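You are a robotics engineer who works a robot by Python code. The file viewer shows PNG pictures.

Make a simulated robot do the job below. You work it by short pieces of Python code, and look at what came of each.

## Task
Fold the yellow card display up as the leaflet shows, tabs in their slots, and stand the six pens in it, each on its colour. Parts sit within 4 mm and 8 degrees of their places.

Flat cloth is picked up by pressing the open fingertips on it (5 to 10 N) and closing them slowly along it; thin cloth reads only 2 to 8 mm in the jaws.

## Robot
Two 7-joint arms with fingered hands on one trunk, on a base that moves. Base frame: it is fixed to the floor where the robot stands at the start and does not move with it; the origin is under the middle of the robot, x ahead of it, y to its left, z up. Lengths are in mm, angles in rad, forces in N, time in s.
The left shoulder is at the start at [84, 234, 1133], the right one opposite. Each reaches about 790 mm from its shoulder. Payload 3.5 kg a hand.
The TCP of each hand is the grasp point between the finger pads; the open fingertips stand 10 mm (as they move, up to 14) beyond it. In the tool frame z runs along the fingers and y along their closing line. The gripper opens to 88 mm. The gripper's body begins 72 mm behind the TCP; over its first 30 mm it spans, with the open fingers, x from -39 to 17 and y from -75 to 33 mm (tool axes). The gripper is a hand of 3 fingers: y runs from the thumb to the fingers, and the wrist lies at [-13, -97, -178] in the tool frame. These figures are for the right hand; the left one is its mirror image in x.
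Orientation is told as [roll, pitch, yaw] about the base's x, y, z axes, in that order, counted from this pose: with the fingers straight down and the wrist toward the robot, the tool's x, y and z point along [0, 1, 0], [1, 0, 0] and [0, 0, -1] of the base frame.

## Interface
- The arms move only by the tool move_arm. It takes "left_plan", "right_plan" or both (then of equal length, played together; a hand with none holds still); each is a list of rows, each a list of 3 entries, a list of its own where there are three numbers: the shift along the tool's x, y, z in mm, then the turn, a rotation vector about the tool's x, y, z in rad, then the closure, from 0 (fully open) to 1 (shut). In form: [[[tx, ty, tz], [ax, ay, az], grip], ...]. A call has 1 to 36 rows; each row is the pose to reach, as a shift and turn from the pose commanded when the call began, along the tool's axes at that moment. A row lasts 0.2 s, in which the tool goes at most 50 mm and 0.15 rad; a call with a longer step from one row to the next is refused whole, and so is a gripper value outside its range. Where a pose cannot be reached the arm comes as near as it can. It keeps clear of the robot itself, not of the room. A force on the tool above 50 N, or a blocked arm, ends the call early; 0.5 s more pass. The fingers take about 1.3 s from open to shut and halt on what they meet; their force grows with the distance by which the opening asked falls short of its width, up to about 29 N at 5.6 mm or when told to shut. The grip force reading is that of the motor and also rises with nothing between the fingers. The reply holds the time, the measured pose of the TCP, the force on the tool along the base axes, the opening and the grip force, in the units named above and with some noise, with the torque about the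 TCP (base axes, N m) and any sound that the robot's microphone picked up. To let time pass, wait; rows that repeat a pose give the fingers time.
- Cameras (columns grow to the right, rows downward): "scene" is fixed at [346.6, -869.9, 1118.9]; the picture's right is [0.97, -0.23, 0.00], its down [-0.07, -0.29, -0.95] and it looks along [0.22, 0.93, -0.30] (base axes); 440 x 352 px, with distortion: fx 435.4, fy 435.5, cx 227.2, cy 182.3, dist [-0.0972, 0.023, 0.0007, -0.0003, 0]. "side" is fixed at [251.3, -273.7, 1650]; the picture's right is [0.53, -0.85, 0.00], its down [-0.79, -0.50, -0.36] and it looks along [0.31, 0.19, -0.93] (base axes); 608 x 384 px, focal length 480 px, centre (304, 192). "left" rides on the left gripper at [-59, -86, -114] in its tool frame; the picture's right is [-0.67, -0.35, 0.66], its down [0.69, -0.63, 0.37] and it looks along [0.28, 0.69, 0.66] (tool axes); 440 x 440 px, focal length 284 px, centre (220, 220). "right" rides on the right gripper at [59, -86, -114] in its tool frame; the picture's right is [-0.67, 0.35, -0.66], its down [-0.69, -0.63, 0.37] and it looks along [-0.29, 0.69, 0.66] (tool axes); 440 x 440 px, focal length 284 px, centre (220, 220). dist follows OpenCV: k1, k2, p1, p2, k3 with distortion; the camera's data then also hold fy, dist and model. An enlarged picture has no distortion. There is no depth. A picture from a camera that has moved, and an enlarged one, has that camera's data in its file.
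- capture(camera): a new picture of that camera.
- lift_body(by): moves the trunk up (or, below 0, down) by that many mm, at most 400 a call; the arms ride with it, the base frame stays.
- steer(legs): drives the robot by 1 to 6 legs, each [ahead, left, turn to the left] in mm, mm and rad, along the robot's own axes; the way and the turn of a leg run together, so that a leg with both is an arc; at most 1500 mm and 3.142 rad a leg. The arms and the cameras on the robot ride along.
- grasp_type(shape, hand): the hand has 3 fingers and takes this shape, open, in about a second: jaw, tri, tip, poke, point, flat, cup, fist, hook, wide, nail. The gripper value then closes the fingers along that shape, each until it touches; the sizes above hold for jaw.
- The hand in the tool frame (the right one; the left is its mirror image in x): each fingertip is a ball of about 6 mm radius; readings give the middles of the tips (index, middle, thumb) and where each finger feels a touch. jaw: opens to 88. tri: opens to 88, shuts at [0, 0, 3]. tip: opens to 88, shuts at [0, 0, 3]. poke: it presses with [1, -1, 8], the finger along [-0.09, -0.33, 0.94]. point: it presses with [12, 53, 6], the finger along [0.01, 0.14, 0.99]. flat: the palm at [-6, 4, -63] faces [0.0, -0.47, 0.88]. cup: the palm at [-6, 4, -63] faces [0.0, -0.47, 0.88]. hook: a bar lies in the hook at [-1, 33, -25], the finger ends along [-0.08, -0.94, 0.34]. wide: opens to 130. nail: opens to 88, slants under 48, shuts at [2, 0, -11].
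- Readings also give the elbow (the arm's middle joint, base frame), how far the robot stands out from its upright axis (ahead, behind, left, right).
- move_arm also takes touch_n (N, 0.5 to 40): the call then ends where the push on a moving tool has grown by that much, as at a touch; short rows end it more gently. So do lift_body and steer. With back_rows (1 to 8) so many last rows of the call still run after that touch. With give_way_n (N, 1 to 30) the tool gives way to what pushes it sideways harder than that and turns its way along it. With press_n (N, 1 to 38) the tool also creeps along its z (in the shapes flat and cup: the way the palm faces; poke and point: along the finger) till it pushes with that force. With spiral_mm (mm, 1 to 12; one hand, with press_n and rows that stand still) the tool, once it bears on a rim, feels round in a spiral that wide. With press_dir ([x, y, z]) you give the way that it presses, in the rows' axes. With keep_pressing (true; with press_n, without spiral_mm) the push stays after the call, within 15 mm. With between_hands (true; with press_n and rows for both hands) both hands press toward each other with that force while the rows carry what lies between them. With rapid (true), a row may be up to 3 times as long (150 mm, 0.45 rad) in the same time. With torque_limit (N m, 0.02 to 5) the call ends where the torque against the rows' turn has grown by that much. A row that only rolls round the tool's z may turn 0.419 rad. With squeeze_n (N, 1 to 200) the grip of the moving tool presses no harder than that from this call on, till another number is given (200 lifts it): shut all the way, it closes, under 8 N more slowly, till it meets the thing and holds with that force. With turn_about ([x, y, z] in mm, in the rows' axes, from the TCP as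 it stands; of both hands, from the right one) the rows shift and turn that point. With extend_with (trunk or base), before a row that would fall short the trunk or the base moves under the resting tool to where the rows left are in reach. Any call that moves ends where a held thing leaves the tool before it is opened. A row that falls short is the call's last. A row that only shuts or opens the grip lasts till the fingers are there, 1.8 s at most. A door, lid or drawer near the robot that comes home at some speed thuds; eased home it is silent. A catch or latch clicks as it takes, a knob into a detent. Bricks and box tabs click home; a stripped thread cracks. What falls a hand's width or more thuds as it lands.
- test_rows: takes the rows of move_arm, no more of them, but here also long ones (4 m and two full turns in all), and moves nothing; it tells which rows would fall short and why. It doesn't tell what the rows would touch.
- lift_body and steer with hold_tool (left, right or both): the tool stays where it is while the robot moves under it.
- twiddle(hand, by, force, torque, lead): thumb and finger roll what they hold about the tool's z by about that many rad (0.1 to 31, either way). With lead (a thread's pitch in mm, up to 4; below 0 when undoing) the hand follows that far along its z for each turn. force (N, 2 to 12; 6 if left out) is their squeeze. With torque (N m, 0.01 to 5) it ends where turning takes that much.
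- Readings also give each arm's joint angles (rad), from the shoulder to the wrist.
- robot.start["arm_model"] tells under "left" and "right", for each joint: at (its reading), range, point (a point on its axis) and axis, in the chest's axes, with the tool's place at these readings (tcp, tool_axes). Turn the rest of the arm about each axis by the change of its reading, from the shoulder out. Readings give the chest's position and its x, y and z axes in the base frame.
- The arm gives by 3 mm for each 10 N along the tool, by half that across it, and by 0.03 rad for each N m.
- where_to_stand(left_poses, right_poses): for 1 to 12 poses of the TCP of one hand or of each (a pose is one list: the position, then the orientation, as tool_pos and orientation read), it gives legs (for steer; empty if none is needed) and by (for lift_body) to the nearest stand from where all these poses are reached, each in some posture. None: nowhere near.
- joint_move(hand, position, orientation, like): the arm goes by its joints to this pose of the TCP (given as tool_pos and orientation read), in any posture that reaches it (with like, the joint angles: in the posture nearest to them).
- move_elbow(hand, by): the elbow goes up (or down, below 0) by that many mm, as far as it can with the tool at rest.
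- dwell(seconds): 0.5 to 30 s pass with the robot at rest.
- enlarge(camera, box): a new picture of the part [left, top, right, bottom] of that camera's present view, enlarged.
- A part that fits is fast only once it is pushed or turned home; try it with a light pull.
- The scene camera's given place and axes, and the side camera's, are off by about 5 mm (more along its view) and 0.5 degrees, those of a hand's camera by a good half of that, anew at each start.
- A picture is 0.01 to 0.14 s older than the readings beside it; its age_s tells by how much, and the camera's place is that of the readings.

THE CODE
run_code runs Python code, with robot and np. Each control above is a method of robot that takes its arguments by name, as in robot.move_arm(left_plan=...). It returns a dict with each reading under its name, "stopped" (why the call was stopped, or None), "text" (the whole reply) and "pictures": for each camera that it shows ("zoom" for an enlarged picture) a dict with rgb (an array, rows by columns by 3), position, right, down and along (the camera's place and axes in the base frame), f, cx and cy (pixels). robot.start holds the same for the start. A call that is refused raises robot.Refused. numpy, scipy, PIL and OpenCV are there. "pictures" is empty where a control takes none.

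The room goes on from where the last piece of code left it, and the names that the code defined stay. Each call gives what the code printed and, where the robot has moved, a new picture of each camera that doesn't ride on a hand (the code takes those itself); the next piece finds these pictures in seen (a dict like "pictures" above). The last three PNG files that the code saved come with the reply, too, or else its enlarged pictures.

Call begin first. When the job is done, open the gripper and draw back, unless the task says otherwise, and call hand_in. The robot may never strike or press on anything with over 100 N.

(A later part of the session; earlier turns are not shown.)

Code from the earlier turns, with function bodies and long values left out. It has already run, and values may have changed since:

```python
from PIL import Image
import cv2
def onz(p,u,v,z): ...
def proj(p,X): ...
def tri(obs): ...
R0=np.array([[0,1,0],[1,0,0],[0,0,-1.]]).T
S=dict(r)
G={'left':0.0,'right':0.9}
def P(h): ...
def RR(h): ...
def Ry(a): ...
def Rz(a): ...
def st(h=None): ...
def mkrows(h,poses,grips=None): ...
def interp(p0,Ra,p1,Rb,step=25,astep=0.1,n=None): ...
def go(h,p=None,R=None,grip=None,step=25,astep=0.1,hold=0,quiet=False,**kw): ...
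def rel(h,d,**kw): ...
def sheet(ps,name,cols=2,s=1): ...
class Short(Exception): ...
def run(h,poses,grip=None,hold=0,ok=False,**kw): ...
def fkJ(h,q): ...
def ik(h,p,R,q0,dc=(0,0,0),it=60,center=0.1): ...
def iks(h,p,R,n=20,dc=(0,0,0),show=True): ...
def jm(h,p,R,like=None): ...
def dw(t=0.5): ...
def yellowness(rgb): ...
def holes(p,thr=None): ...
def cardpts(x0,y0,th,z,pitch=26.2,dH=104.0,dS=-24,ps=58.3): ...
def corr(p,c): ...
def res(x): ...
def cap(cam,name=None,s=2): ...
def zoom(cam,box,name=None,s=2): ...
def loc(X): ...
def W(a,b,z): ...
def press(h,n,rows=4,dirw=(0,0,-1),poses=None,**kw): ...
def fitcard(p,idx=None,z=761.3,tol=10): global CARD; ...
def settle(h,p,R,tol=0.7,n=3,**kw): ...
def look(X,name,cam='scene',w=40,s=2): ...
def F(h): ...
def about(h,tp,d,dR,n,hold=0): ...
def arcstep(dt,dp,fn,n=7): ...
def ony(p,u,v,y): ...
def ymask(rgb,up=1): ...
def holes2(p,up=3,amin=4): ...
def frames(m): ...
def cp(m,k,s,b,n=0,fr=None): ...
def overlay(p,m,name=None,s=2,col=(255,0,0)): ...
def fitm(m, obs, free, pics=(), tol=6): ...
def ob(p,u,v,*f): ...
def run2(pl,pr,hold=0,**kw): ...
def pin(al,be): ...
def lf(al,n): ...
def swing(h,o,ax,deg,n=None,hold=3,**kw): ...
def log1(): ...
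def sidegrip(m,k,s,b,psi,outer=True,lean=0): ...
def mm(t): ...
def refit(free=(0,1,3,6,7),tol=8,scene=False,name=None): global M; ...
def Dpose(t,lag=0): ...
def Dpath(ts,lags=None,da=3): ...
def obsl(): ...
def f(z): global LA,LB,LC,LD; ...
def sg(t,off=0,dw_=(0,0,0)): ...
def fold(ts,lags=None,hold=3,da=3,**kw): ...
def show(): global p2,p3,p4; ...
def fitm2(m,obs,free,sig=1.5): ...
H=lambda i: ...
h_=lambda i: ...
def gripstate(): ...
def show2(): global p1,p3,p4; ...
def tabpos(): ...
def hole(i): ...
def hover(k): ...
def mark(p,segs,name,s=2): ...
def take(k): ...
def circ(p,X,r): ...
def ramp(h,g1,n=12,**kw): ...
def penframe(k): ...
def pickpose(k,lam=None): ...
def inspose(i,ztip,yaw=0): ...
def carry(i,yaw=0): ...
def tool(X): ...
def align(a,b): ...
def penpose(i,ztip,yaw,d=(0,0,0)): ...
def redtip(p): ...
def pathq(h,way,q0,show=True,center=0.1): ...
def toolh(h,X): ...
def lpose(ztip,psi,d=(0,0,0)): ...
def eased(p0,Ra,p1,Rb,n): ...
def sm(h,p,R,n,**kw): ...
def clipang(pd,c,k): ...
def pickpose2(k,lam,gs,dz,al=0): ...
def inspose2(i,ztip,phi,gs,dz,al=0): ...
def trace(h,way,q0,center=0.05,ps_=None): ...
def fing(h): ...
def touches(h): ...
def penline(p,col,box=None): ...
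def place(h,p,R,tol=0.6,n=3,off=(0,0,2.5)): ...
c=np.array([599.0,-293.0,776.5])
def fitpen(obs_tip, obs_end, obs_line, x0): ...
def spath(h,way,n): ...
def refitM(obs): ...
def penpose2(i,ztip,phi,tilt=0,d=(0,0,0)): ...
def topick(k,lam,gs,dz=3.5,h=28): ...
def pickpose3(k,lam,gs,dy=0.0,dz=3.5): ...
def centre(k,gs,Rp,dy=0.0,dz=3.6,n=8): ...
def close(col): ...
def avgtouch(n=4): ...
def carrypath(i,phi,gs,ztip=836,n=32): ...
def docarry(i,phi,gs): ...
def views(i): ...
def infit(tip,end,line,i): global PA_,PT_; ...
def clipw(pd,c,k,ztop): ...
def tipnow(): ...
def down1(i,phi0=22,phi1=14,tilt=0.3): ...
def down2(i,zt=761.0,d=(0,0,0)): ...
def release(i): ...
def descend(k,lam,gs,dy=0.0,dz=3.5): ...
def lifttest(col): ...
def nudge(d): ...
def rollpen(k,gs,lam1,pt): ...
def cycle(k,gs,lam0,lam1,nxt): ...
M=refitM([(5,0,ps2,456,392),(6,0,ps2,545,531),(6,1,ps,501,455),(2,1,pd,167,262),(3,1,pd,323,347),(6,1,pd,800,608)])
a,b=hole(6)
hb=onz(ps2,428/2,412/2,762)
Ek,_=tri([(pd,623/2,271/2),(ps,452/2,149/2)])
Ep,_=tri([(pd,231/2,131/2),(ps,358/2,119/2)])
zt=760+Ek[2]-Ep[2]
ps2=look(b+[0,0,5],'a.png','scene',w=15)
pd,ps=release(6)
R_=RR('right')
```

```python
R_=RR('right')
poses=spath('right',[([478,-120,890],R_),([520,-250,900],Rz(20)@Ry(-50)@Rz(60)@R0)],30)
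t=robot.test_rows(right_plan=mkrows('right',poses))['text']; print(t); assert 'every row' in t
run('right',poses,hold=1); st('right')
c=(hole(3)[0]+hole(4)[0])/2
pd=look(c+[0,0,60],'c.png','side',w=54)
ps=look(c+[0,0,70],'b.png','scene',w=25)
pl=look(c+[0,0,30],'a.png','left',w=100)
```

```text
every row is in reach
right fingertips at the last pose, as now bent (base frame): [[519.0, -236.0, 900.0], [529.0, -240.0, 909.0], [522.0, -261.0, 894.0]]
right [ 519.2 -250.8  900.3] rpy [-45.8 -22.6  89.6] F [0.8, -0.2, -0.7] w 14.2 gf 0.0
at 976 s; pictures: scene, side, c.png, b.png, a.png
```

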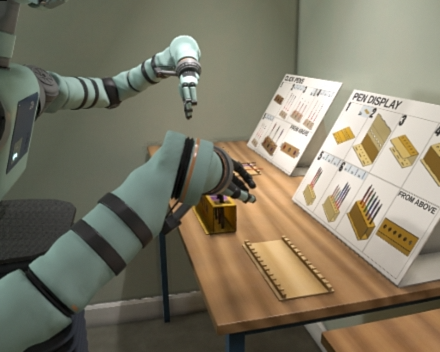

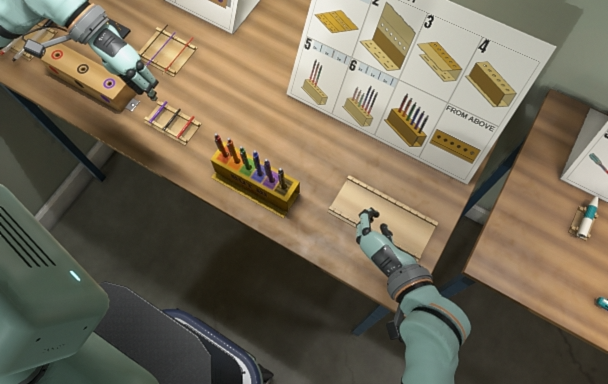

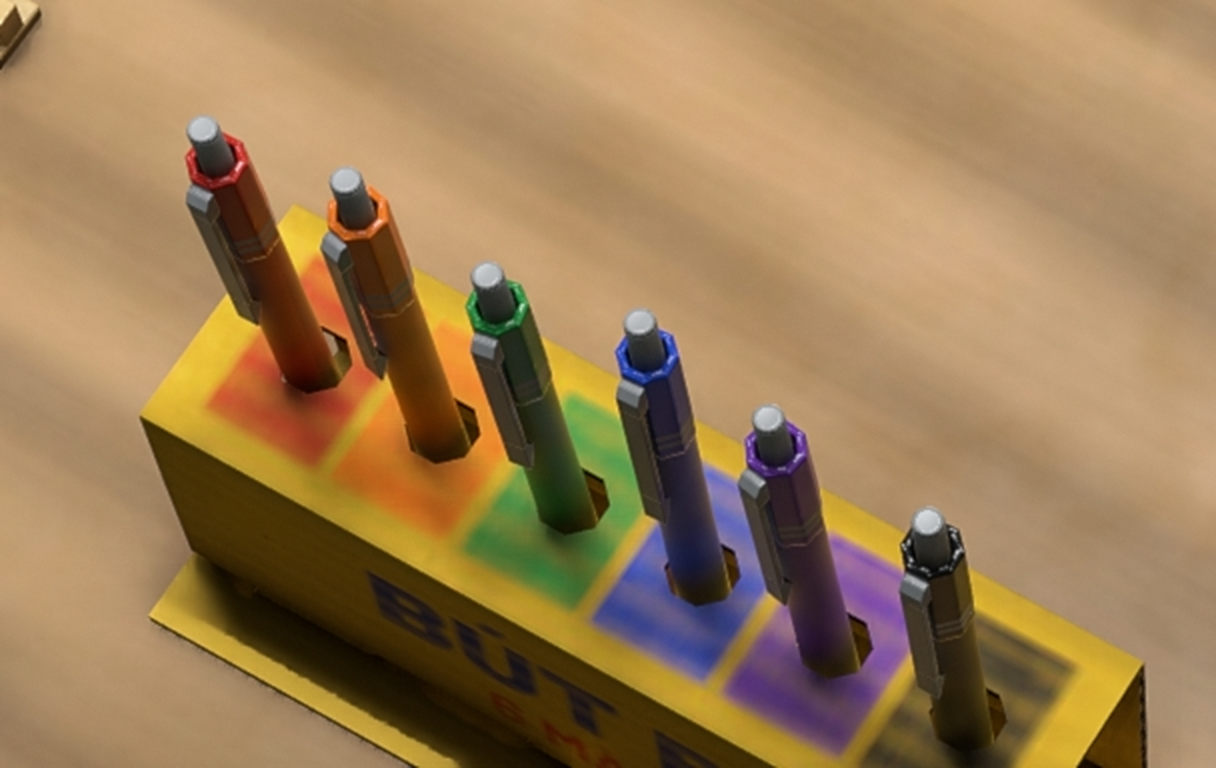

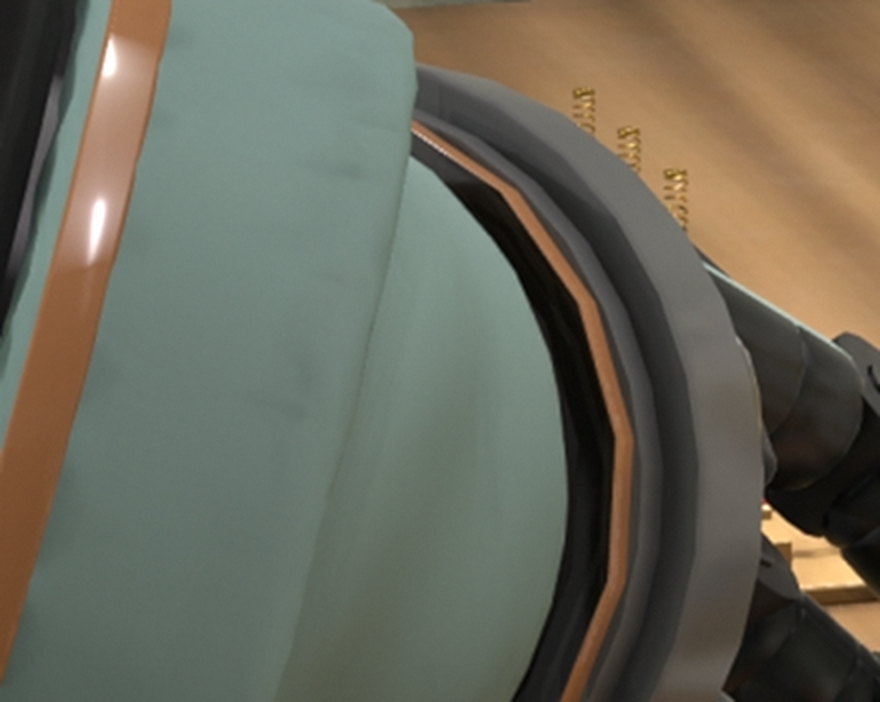

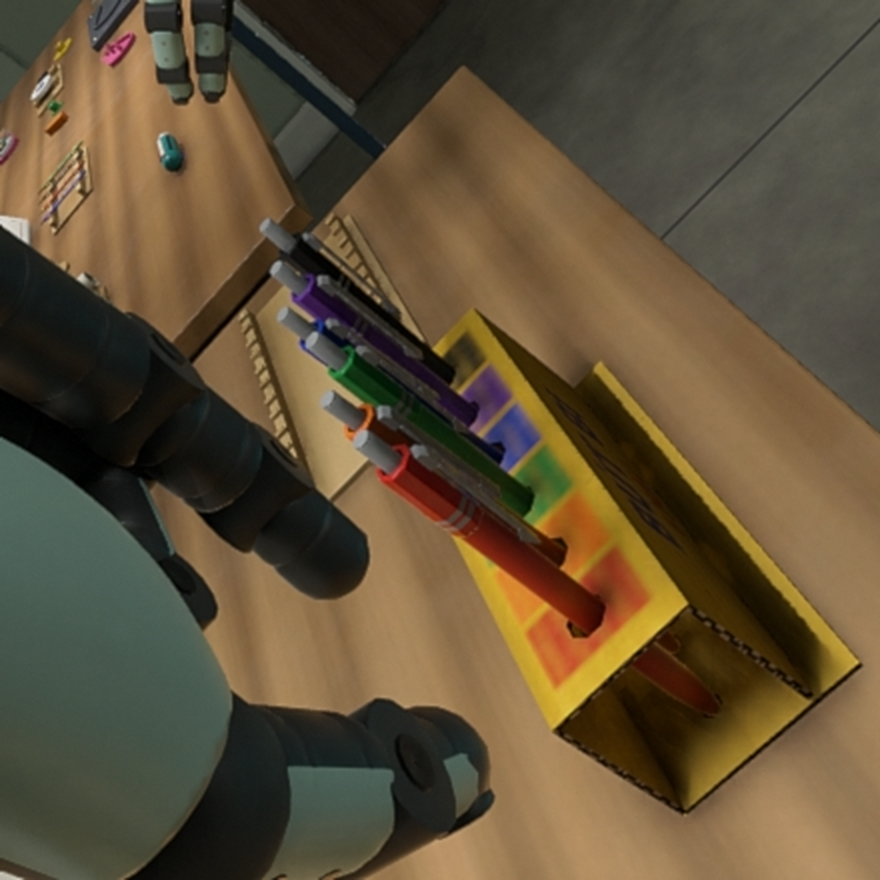

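```python
poses=spath('right',[([505,-250,1030],Rz(45)@Ry(-15)@R0)],18)
t=robot.test_rows(right_plan=mkrows('right',poses))['text']; print(t); assert 'every row' in t
run('right',poses,hold=1); st('right'); print(S['right_elbow'])
def topzoom(i,w=13):
    a,b=hole(i); return look(a+[-3,0,78],None,'side',w=w)
def mosaic(ps_,name,n=3,sz=(520,330)):
    ims=[cv2.resize(np.asarray(p['rgb']).astype(np.uint8),sz,interpolation=cv2.INTER_CUBIC) for p in ps_]
    Image.fromarray(np.vstack([np.hstack(ims[k:k+n]) for k in range(0,len(ims),n)])).save(name)
# rectified top views at the cap's top plane
def rect(p,c,z,r=13,s=16):
    g=np.arange(-r,r,1/s); X,Y=np.meshgrid(-g,-g,indexing='ij')   # up = +x, left = +y
    pts=np.c_[(X+c[0]).ravel(),(Y+c[1]).ravel(),np.full(X.size,z)]
    q=proj(p,pts).astype(np.float32)-0.5
    return cv2.remap(np.asarray(p['rgb']).astype(np.uint8),q[:,0].reshape(X.shape),q[:,1].reshape(X.shape),cv2.INTER_CUBIC)
def tops(name):
    ims=[]; cs=[]
    for i in range(1,7):
        a,b=hole(i); p=look(a+[-3,0,78],None,'side',w=25); c=a[:2]+[-3,1]; cs.append(c)
        im=np.ascontiguousarray(rect(p,c,896.0,15,14)); ims.append(im)
    Image.fromarray(np.vstack([np.hstack(ims[:3]),np.hstack(ims[3:])])).save(name); return cs
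cs=tops('c.png'); print(cs,M[3])
ps=look(c+[0,0,70],'b.png','scene',w=25)
```

```text
every row is in reach
right fingertips at the last pose, as now bent (base frame): [[512.0, -237.0, 1030.0], [521.0, -247.0, 1030.0], [498.0, -257.0, 1025.0]]
right [ 506.5 -249.5 1029.3] rpy [  0.2 -15.   45.1] F [0.2, -0.6, -0.7] w 14.2 gf 0.2
[210.2, -520.6, 1063.7]
[array([510.63,  66.61]), array([511.47,  40.63]), array([512.3 ,  14.64]), array([513.13, -11.34]), array([513.96, -37.33]), array([514.8 , -63.32])] 1.8359634356870065
at 980 s; pictures: scene, side, c.png, b.png
```

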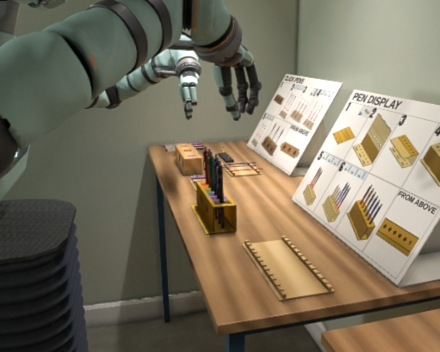

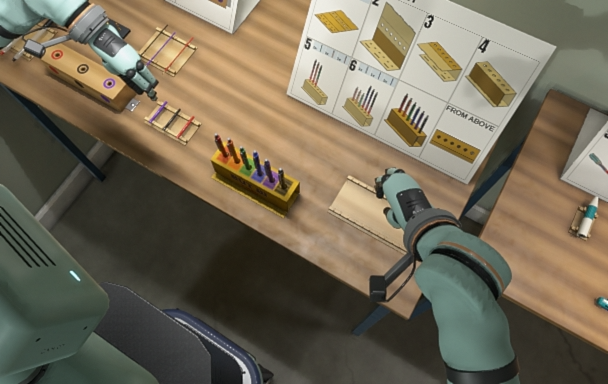

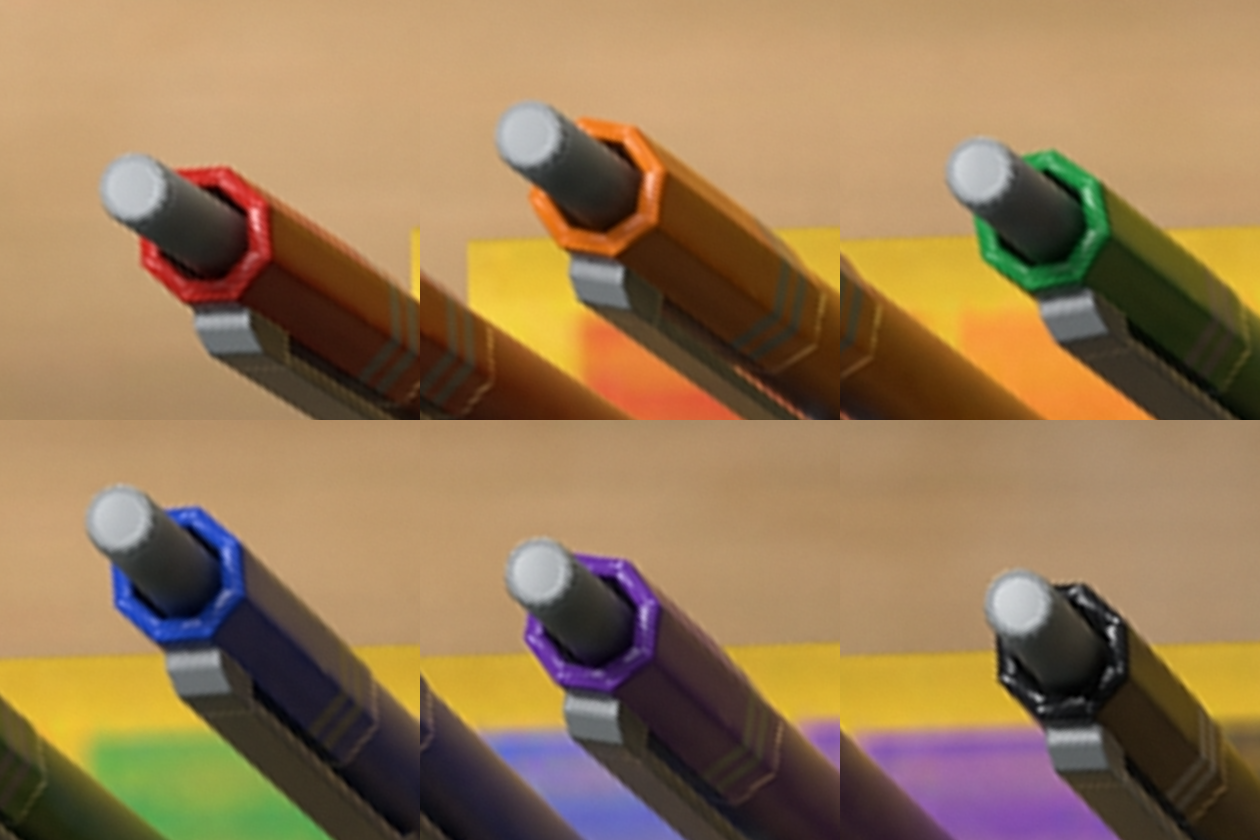

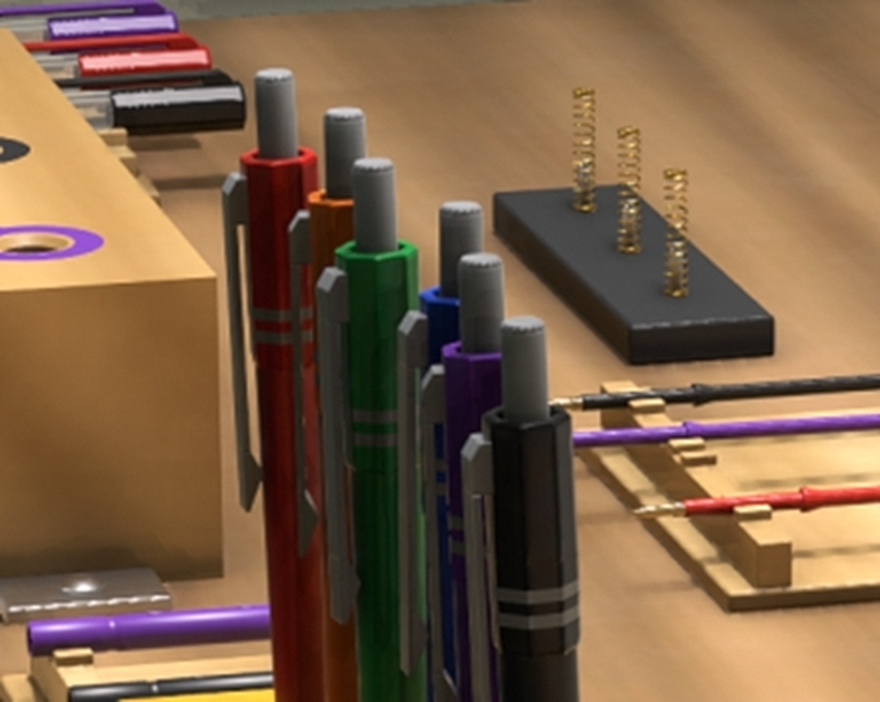

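```python
TO=np.array([-0.3,-0.2,3.2])
def turnpose(i,cap_xy,psi,z=889.5):
    a,b=hole(i); R=Rz(psi-360)@R0; n=R[:,1]
    ax=np.r_[b[:2]+(np.array(cap_xy)-b[:2])*(z-760)/136,z]; ctr=np.r_[a[:2]-[0.4,0],z]
    ax=ax+0.5*((ctr-ax)@n)*n
    return ax+1.8*n-R@TO,R
def overpen(i,cap_xy,psi):
    p,R=turnpose(i,cap_xy,psi)
    poses=interp(P('left'),RR('left'),p+[0,0,40],R,15,0.1)+interp(p+[0,0,40],R,p,R,10,0.1)
    t=robot.test_rows(left_plan=mkrows('left',poses[:36]))['text']; assert 'every row' in t,t
    go('left',p+[0,0,40],R,step=15,quiet=True); dw(0.5)
    sm('left',p+[0,0,28],R,4,hold=1); dw(0.5); print('err',(P('left')-p-[0,0,28]).round(1))
    sm('left',p,R,7,hold=1,touch_n=2.5); dw(0.5); print('err',(P('left')-p).round(1)); fing('left')
    return p,R
ramp('left',0.72,3); ramp('left',0.76,2); fing('left')
go('left',[512,110,965],Rz(-150)@R0,step=15)
p,R=overpen(2,(513.0,43.06),168)
a,b=hole(2)
cap('left','a.png'); look(a+[0,0,70],'b.png','scene',w=25); look(a+[0,0,70],'c.png','side',w=35)
```

```text
left [491.6 189.5 961.9] rpy [ -0.2 -15.1 -90.2] F [-0.05, 0.06, 0.11] w 20.6 gf 0.0
left [491.6 189.5 961.9] rpy [ -0.2 -15.1 -90.2] F [-0.16, -0.11, -0.41] w 19.1 gf 0.1
left w 19.1 gf 0.1 [[0.2, 17.3, 4.2], [6.9, -2.9, -40.1], [-0.3, -17.5, 2.1]] no touch
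left [511.4 108.1 965.2] rpy [   0.     0.3 -149.8] F [0.2, -0.2, 0.4] w 18.6 gf 0.0
err [-0.6 -0.9 -0.4]
err [1.8 1.2 1.1]
left w 18.6 gf 0.1 [[0.2, 17.3, 4.2], [6.9, -2.9, -40.1], [-1.1, -17.2, 3.9]] no touch
at 1001 s; pictures: scene, side, a.png, b.png, c.png
```

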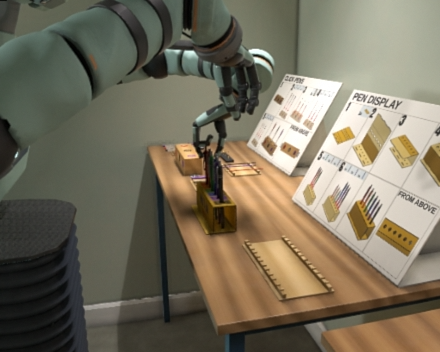

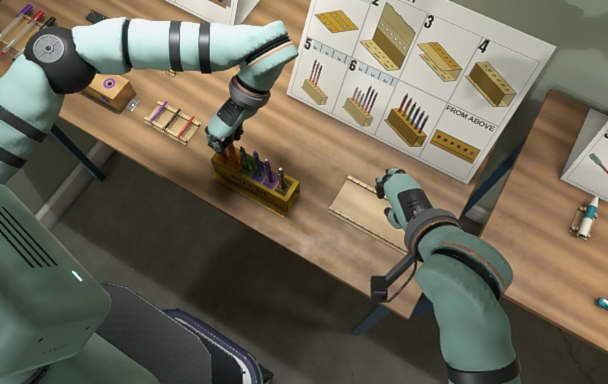

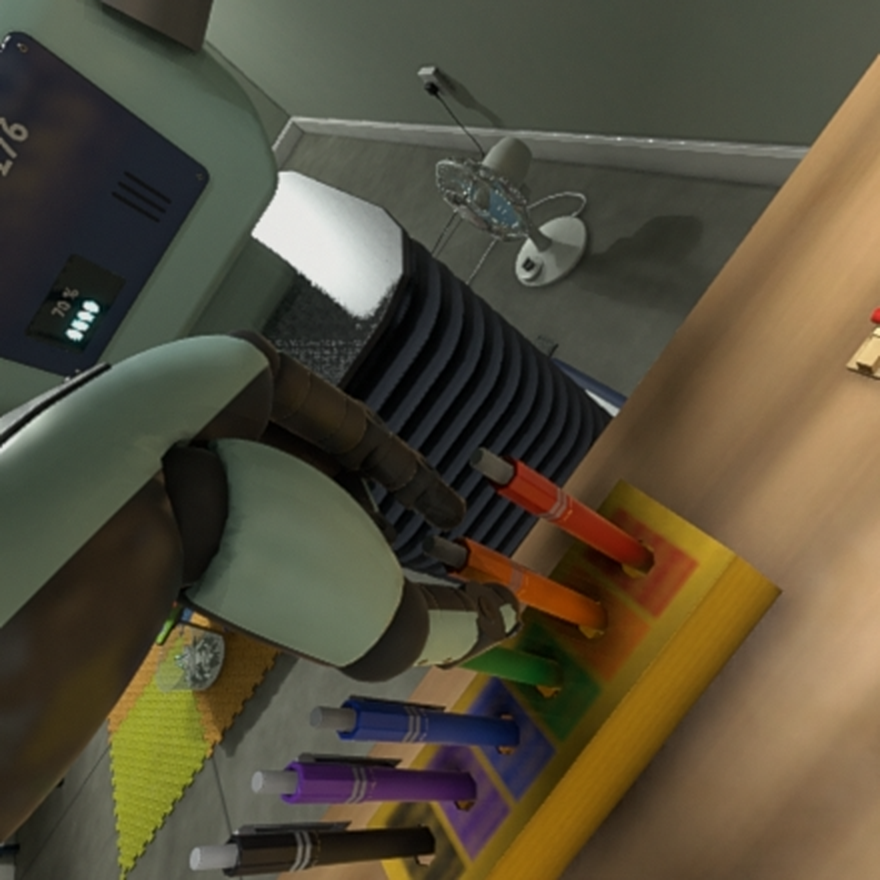

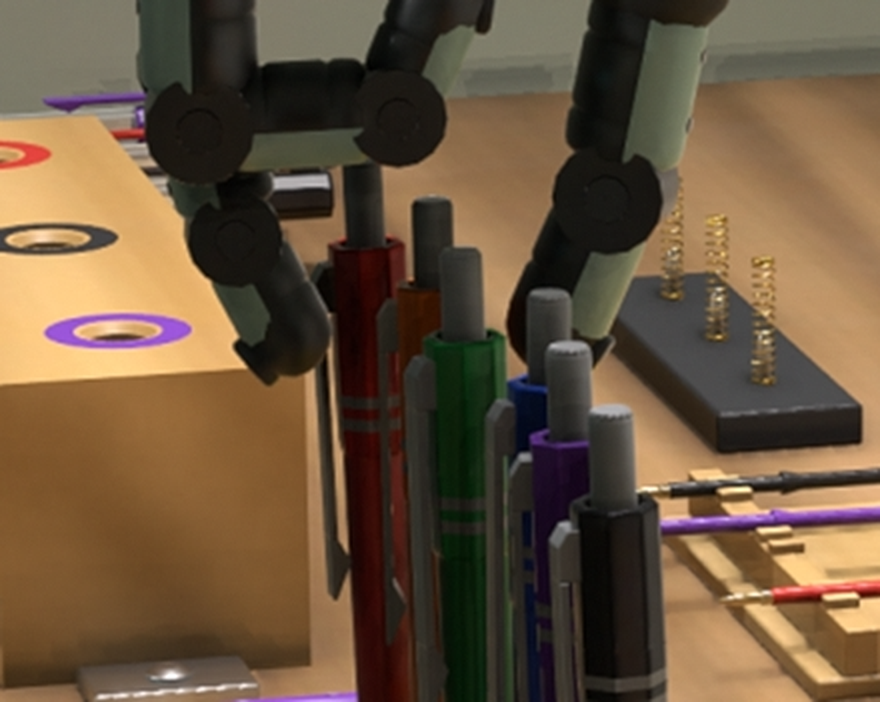

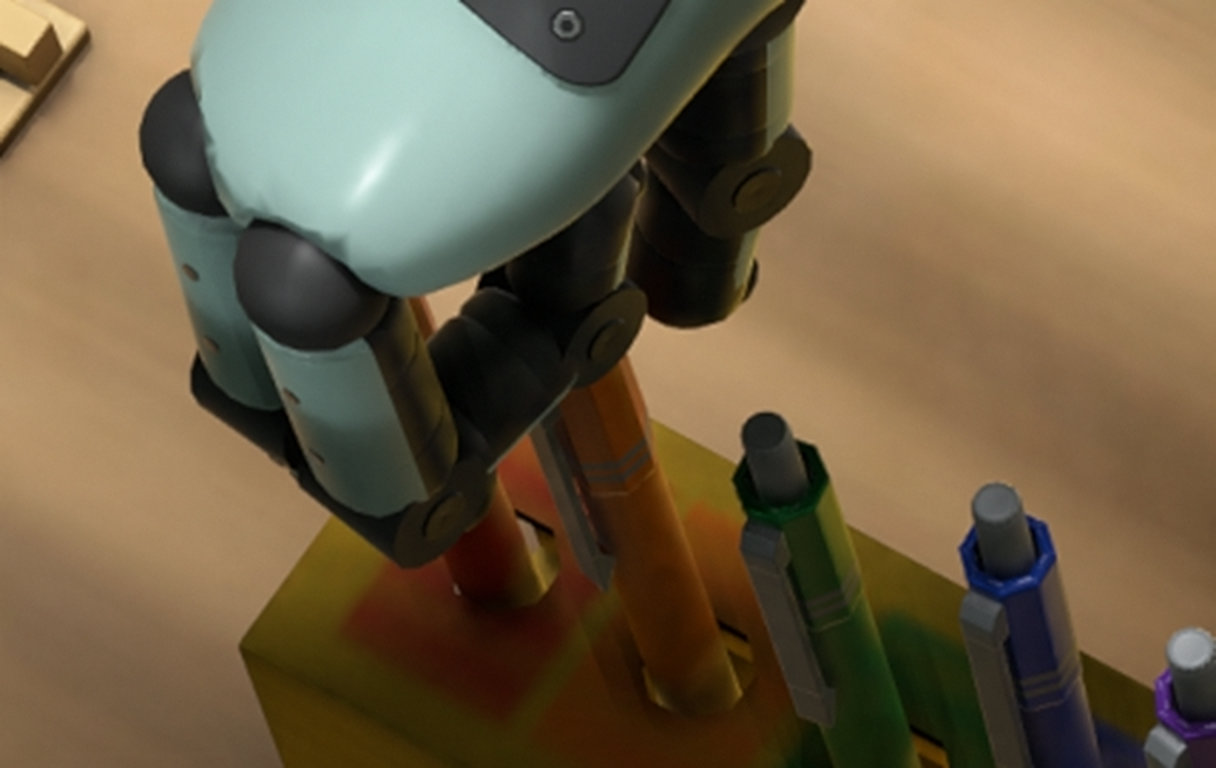

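```python
import inspect
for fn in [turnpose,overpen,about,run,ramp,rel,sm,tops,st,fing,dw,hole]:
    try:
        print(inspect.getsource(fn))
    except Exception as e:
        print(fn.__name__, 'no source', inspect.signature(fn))
print(P,G)
for i in range(1,7): print(i,np.round(hole(i),2).tolist())
```

```text
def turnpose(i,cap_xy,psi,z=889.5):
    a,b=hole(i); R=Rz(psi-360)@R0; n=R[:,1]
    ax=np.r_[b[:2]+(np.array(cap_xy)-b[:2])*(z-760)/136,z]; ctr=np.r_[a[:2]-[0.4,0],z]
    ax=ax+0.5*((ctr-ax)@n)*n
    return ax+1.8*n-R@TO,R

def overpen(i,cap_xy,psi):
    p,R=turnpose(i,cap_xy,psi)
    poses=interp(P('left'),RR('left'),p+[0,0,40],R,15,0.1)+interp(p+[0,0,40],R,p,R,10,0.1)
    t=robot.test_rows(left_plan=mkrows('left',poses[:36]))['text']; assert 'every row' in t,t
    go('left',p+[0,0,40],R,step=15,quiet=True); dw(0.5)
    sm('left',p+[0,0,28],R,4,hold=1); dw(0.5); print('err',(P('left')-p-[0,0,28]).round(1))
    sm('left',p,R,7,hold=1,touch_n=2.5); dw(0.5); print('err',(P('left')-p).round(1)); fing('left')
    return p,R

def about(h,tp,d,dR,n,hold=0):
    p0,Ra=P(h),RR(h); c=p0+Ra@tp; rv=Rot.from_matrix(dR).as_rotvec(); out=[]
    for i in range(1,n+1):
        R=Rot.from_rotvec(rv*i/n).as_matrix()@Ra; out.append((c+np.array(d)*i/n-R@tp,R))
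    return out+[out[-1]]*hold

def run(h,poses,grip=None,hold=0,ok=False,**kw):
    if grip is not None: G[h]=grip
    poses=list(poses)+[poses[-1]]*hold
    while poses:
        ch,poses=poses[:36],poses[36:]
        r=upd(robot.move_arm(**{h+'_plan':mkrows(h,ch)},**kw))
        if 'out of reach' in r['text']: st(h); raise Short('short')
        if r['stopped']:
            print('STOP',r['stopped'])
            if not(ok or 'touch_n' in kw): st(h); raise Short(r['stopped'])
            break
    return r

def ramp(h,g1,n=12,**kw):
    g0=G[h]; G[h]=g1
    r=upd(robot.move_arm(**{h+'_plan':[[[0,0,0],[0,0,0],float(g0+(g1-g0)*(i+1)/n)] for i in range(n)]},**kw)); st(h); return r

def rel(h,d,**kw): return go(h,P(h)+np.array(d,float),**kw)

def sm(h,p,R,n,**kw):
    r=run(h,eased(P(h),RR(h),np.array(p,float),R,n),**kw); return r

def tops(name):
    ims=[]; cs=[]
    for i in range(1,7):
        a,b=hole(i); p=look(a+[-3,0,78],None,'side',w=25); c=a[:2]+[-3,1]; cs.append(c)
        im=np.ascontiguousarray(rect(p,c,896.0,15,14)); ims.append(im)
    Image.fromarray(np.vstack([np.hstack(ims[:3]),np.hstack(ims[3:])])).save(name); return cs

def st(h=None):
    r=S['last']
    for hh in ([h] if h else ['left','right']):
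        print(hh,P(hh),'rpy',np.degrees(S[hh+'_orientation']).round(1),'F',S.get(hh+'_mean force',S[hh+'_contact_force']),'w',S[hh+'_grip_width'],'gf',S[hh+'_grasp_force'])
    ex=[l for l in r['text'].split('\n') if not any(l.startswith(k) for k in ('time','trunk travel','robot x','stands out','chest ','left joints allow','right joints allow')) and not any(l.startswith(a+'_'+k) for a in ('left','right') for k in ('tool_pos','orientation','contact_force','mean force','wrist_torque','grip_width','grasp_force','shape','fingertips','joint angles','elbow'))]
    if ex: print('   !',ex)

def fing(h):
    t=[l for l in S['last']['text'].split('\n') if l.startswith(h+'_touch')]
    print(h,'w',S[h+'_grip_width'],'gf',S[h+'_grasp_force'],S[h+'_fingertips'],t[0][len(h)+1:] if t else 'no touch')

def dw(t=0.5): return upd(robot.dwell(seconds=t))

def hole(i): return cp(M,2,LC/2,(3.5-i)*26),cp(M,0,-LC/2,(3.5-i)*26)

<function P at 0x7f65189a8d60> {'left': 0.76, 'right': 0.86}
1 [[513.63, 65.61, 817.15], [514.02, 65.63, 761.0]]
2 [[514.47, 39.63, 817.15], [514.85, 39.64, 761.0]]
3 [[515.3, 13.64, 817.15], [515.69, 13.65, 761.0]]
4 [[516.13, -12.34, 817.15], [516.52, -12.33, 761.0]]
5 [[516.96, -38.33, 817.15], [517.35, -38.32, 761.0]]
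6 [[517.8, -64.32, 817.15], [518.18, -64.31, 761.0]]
at 1001 s; pictures: none, as the robot has not moved
```

```python
st('left'); print(TO)
p,R=turnpose(2,(513.0,43.06),168); print(p, P('left')-p)
sm('left',p+[-0.3,0,0],R,3,hold=2); dw(0.5); print('err',(P('left')-p).round(1))
ramp('left',0.86,4,squeeze_n=2.5); fing('left')
ramp('left',0.93,6); dw(0.5); fing('left'); st('left')
look(P('left'),'l.png','left',w=40)
look(np.array([514,40,880.]),'s.png','scene',w=70)
```

```text
left [513.7  44.  893.8] rpy [ -0.4  -0.1 167.6] F [0.2, 0.15, 0.08] w 18.6 gf 0.1
[-0.3 -0.2  3.2]
[511.87  42.85 892.7 ] [1.83 1.15 1.1 ]
err [-1.2 -0.7 -1.8]
left [510.7  42.1 890.9] rpy [  0.1  -0.3 168.2] F [0.07, -0.24, 0.06] w 9.8 gf 0.1
left w 9.8 gf 0.1 [[0.2, 12.0, 4.4], [6.9, -2.9, -40.1], [-0.3, -12.7, 3.5]] no touch
left [510.6  42.1 891. ] rpy [  0.1  -0.3 168.2] F [-0.09, -0.03, 0.12] w 5.4 gf 0.0
   ! ['left_touch: [[0.3, 6.5, 4.4], -, [-0.2, -6.3, 3.8]]']
left w 6.5 gf 0.0 [[-0.7, 9.7, 4.0], [6.9, -2.9, -40.1], [-0.7, -11.0, 2.9]] touch: [[-0.6, 5.8, 4.1], -, [-0.9, -5.4, 2.7]]
left [510.7  42.1 891. ] rpy [  0.1  -0.3 168.2] F [-0.03, -0.01, 0.14] w 6.5 gf 0.0
   ! ['left_touch: [[-0.6, 5.8, 4.1], -, [-0.9, -5.4, 2.7]]']
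at 1006 s; pictures: scene, side, l.png, s.png
```

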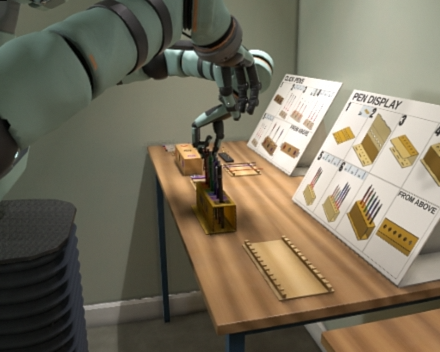

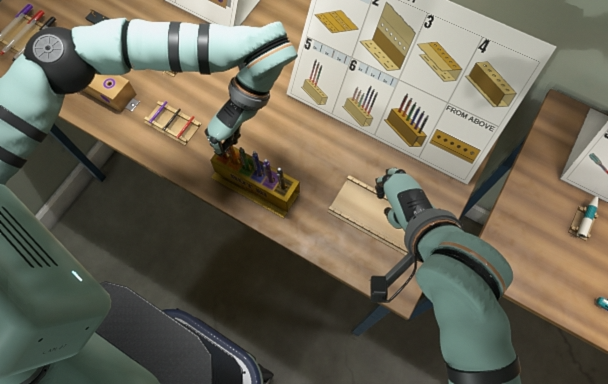

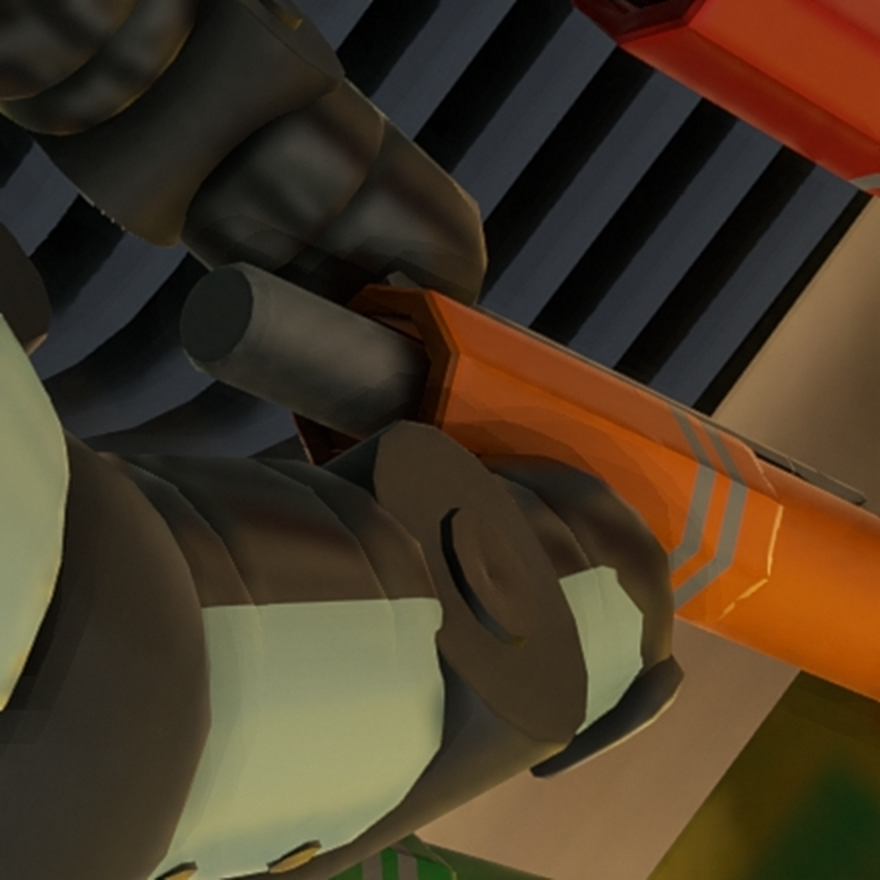

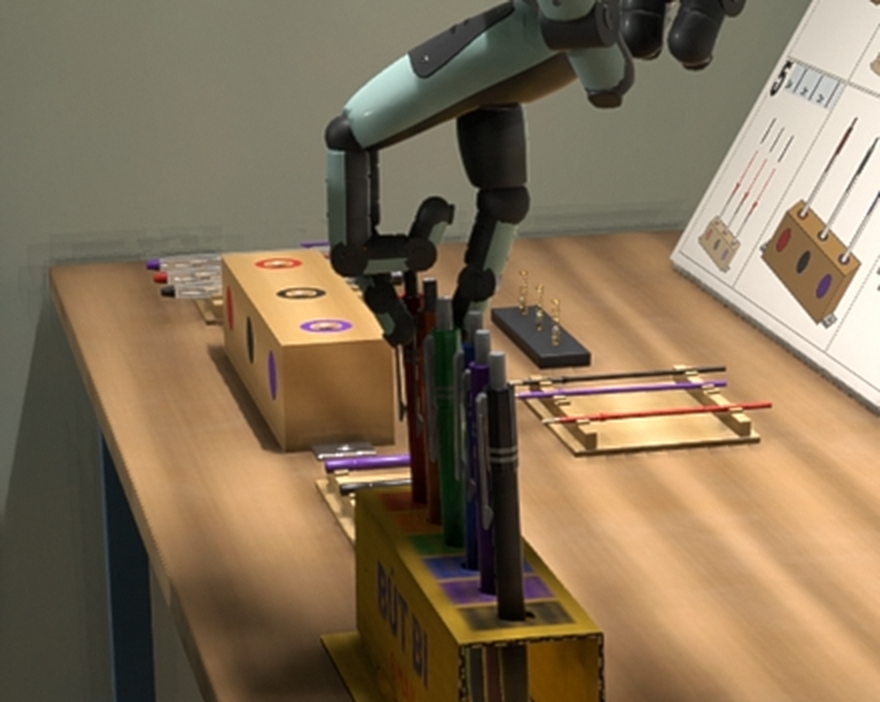

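```python
ax=np.array([-0.7,-1.2,3.0])
c=P('left')+RR('left')@ax; a,b=hole(2); print('axis now',c.round(1),'hole',a.round(1))
d=np.r_[(a[:2]-[0.4,0]+[0,0.6])-c[:2],0]*0.8; print(d)
run('left',about('left',ax,d,Rz(13.8),7,hold=1)); dw(0.5); fing('left'); st('left')
print('axis',(P('left')+RR('left')@ax).round(1))
look(P('left'),'l.png','left',w=40)
```

```text
axis now [512.   42.5 888. ] hole [514.5  39.6 817.2]
[ 1.65 -1.85  0.  ]
left w 7.6 gf 0.1 [[-1.4, 9.4, 3.5], [6.9, -2.9, -40.1], [-0.2, -10.3, 2.5]] touch: [[-1.3, 5.9, 2.8], -, [-0.3, -5.7, 2.5]]
left [510.9  42.  891.5] rpy [   0.1   -0.2 -178.4] F [-0.15, -0.27, 1.54] w 7.6 gf 0.1
   ! ['left_touch: [[-1.3, 5.9, 2.8], -, [-0.3, -5.7, 2.5]]']
axis [512.1  42.7 888.5]
at 1009 s; pictures: scene, side, l.png
```

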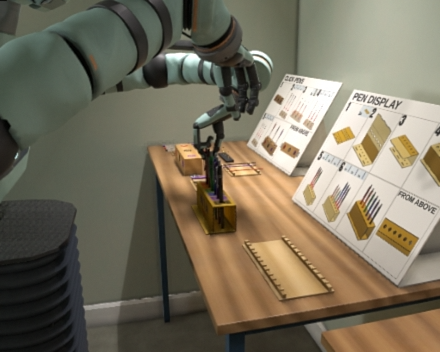

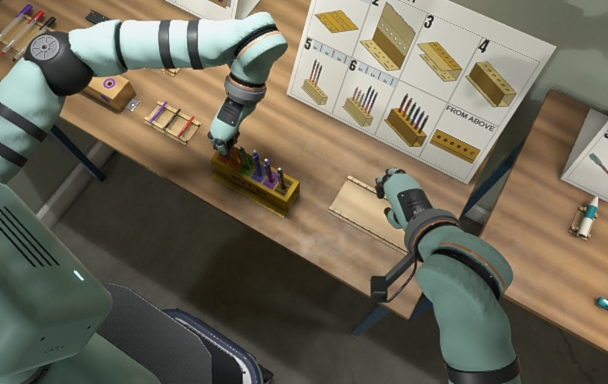

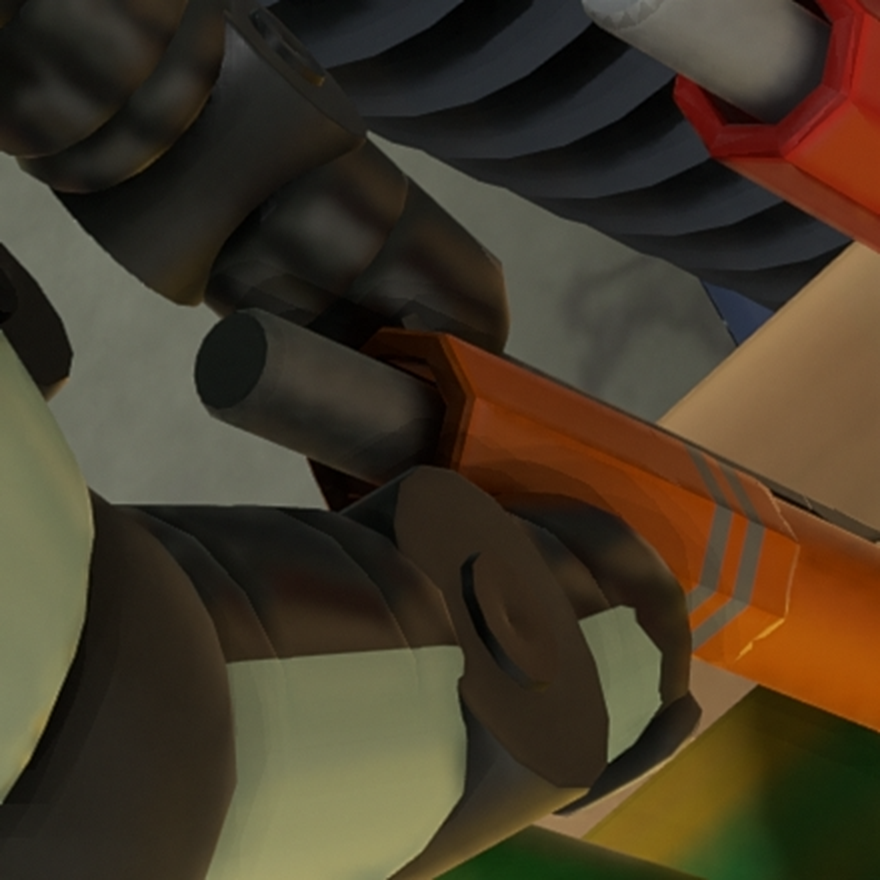

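```python
ramp('left',0.76,6); dw(0.5); fing('left')
rel('left',[0,0,45],step=10); dw(0.5)
look(np.array([514,40,880.]),'s.png','scene',w=70)
go('left',[512,110,965],Rz(-150)@R0,step=20,quiet=True); dw(0.5)
cs=tops('t.png'); print(np.round(cs,1))
```

```text
left [510.1  41.3 890.1] rpy [   0.1   -0.2 -178.4] F [0.12, 0.01, 0.49] w 20.3 gf 0.0
left w 20.7 gf 0.1 [[-0.5, 15.6, 3.9], [6.9, -2.9, -40.1], [-0.6, -17.0, 1.8]] no touch
left [513.3  41.3 937.4] rpy [   0.1   -0.1 -178.3] F [0.9, 0.1, -0.5] w 20.7 gf 0.0
[[510.6  66.6]
 [511.5  40.6]
 [512.3  14.6]
 [513.1 -11.3]
 [514.  -37.3]
 [514.8 -63.3]]
at 1015 s; pictures: scene, side, s.png, t.png
```

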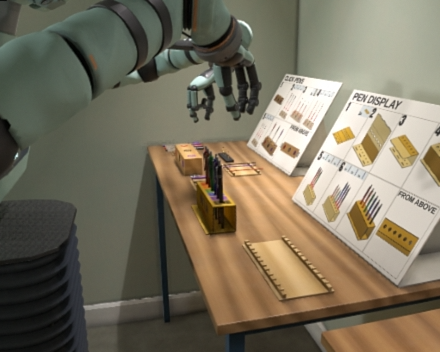

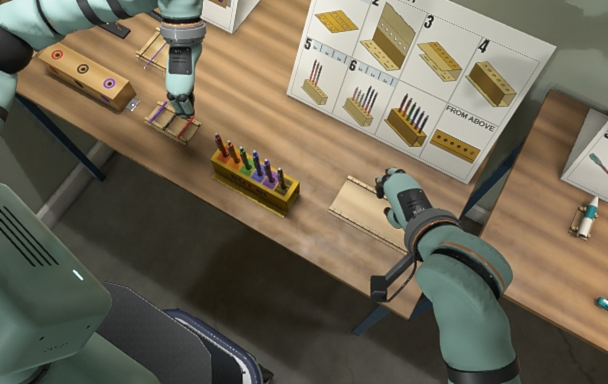

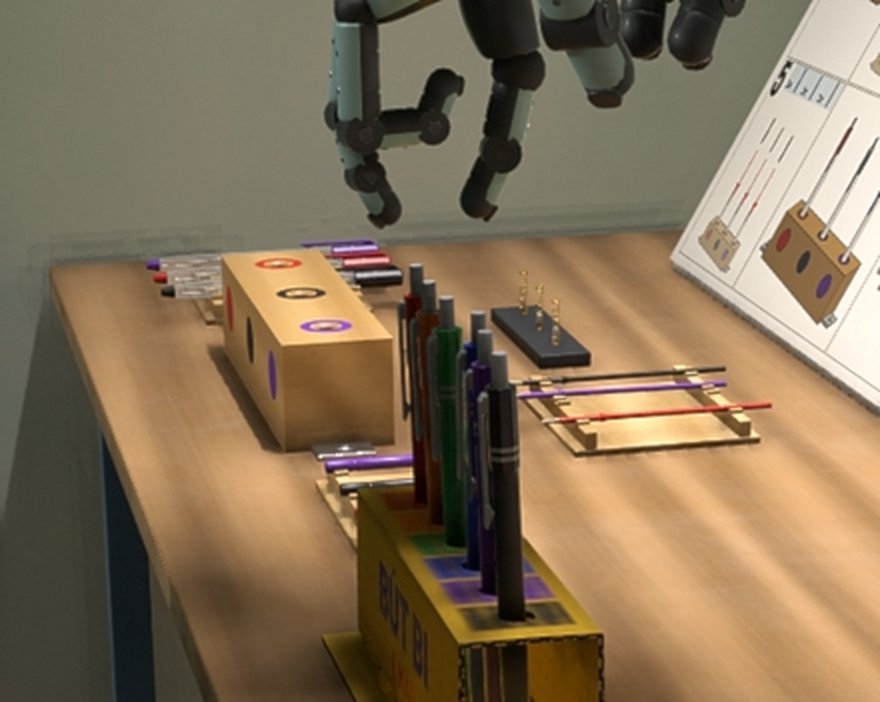

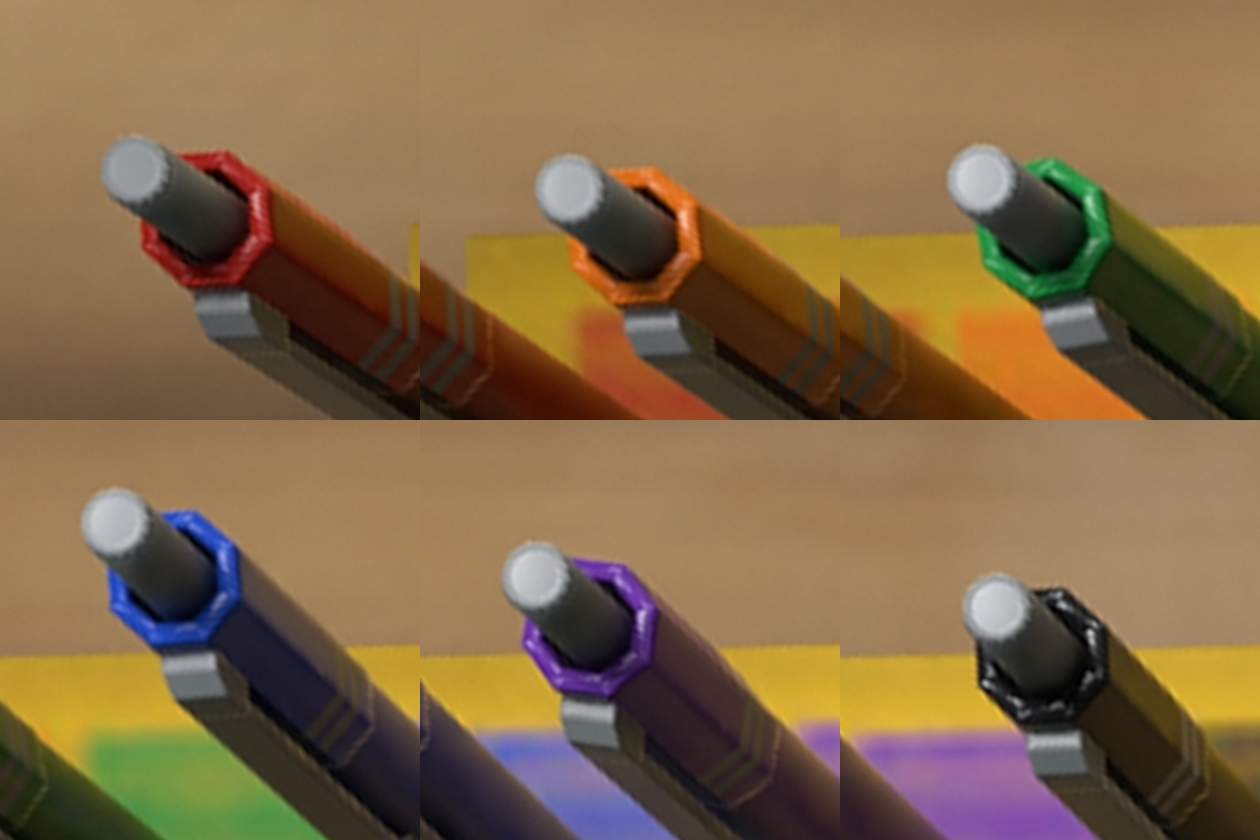

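```python
go('left',[510,40,955],Rz(-168)@R0,step=20,quiet=True)
p,R=overpen(3,(511.2,15.0),192)
look(P('left'),'l.png','left',w=45)
look(np.array([514,15,880.]),'s.png','scene',w=70)
```

```text
err [-0.8 -1.6 -0.3]
err [-0.7  1.  -0.6]
left w 20.7 gf 0.0 [[-0.5, 15.6, 3.9], [6.9, -2.9, -40.1], [-0.6, -17.0, 1.8]] no touch
at 1021 s; pictures: scene, side, l.png, s.png
```

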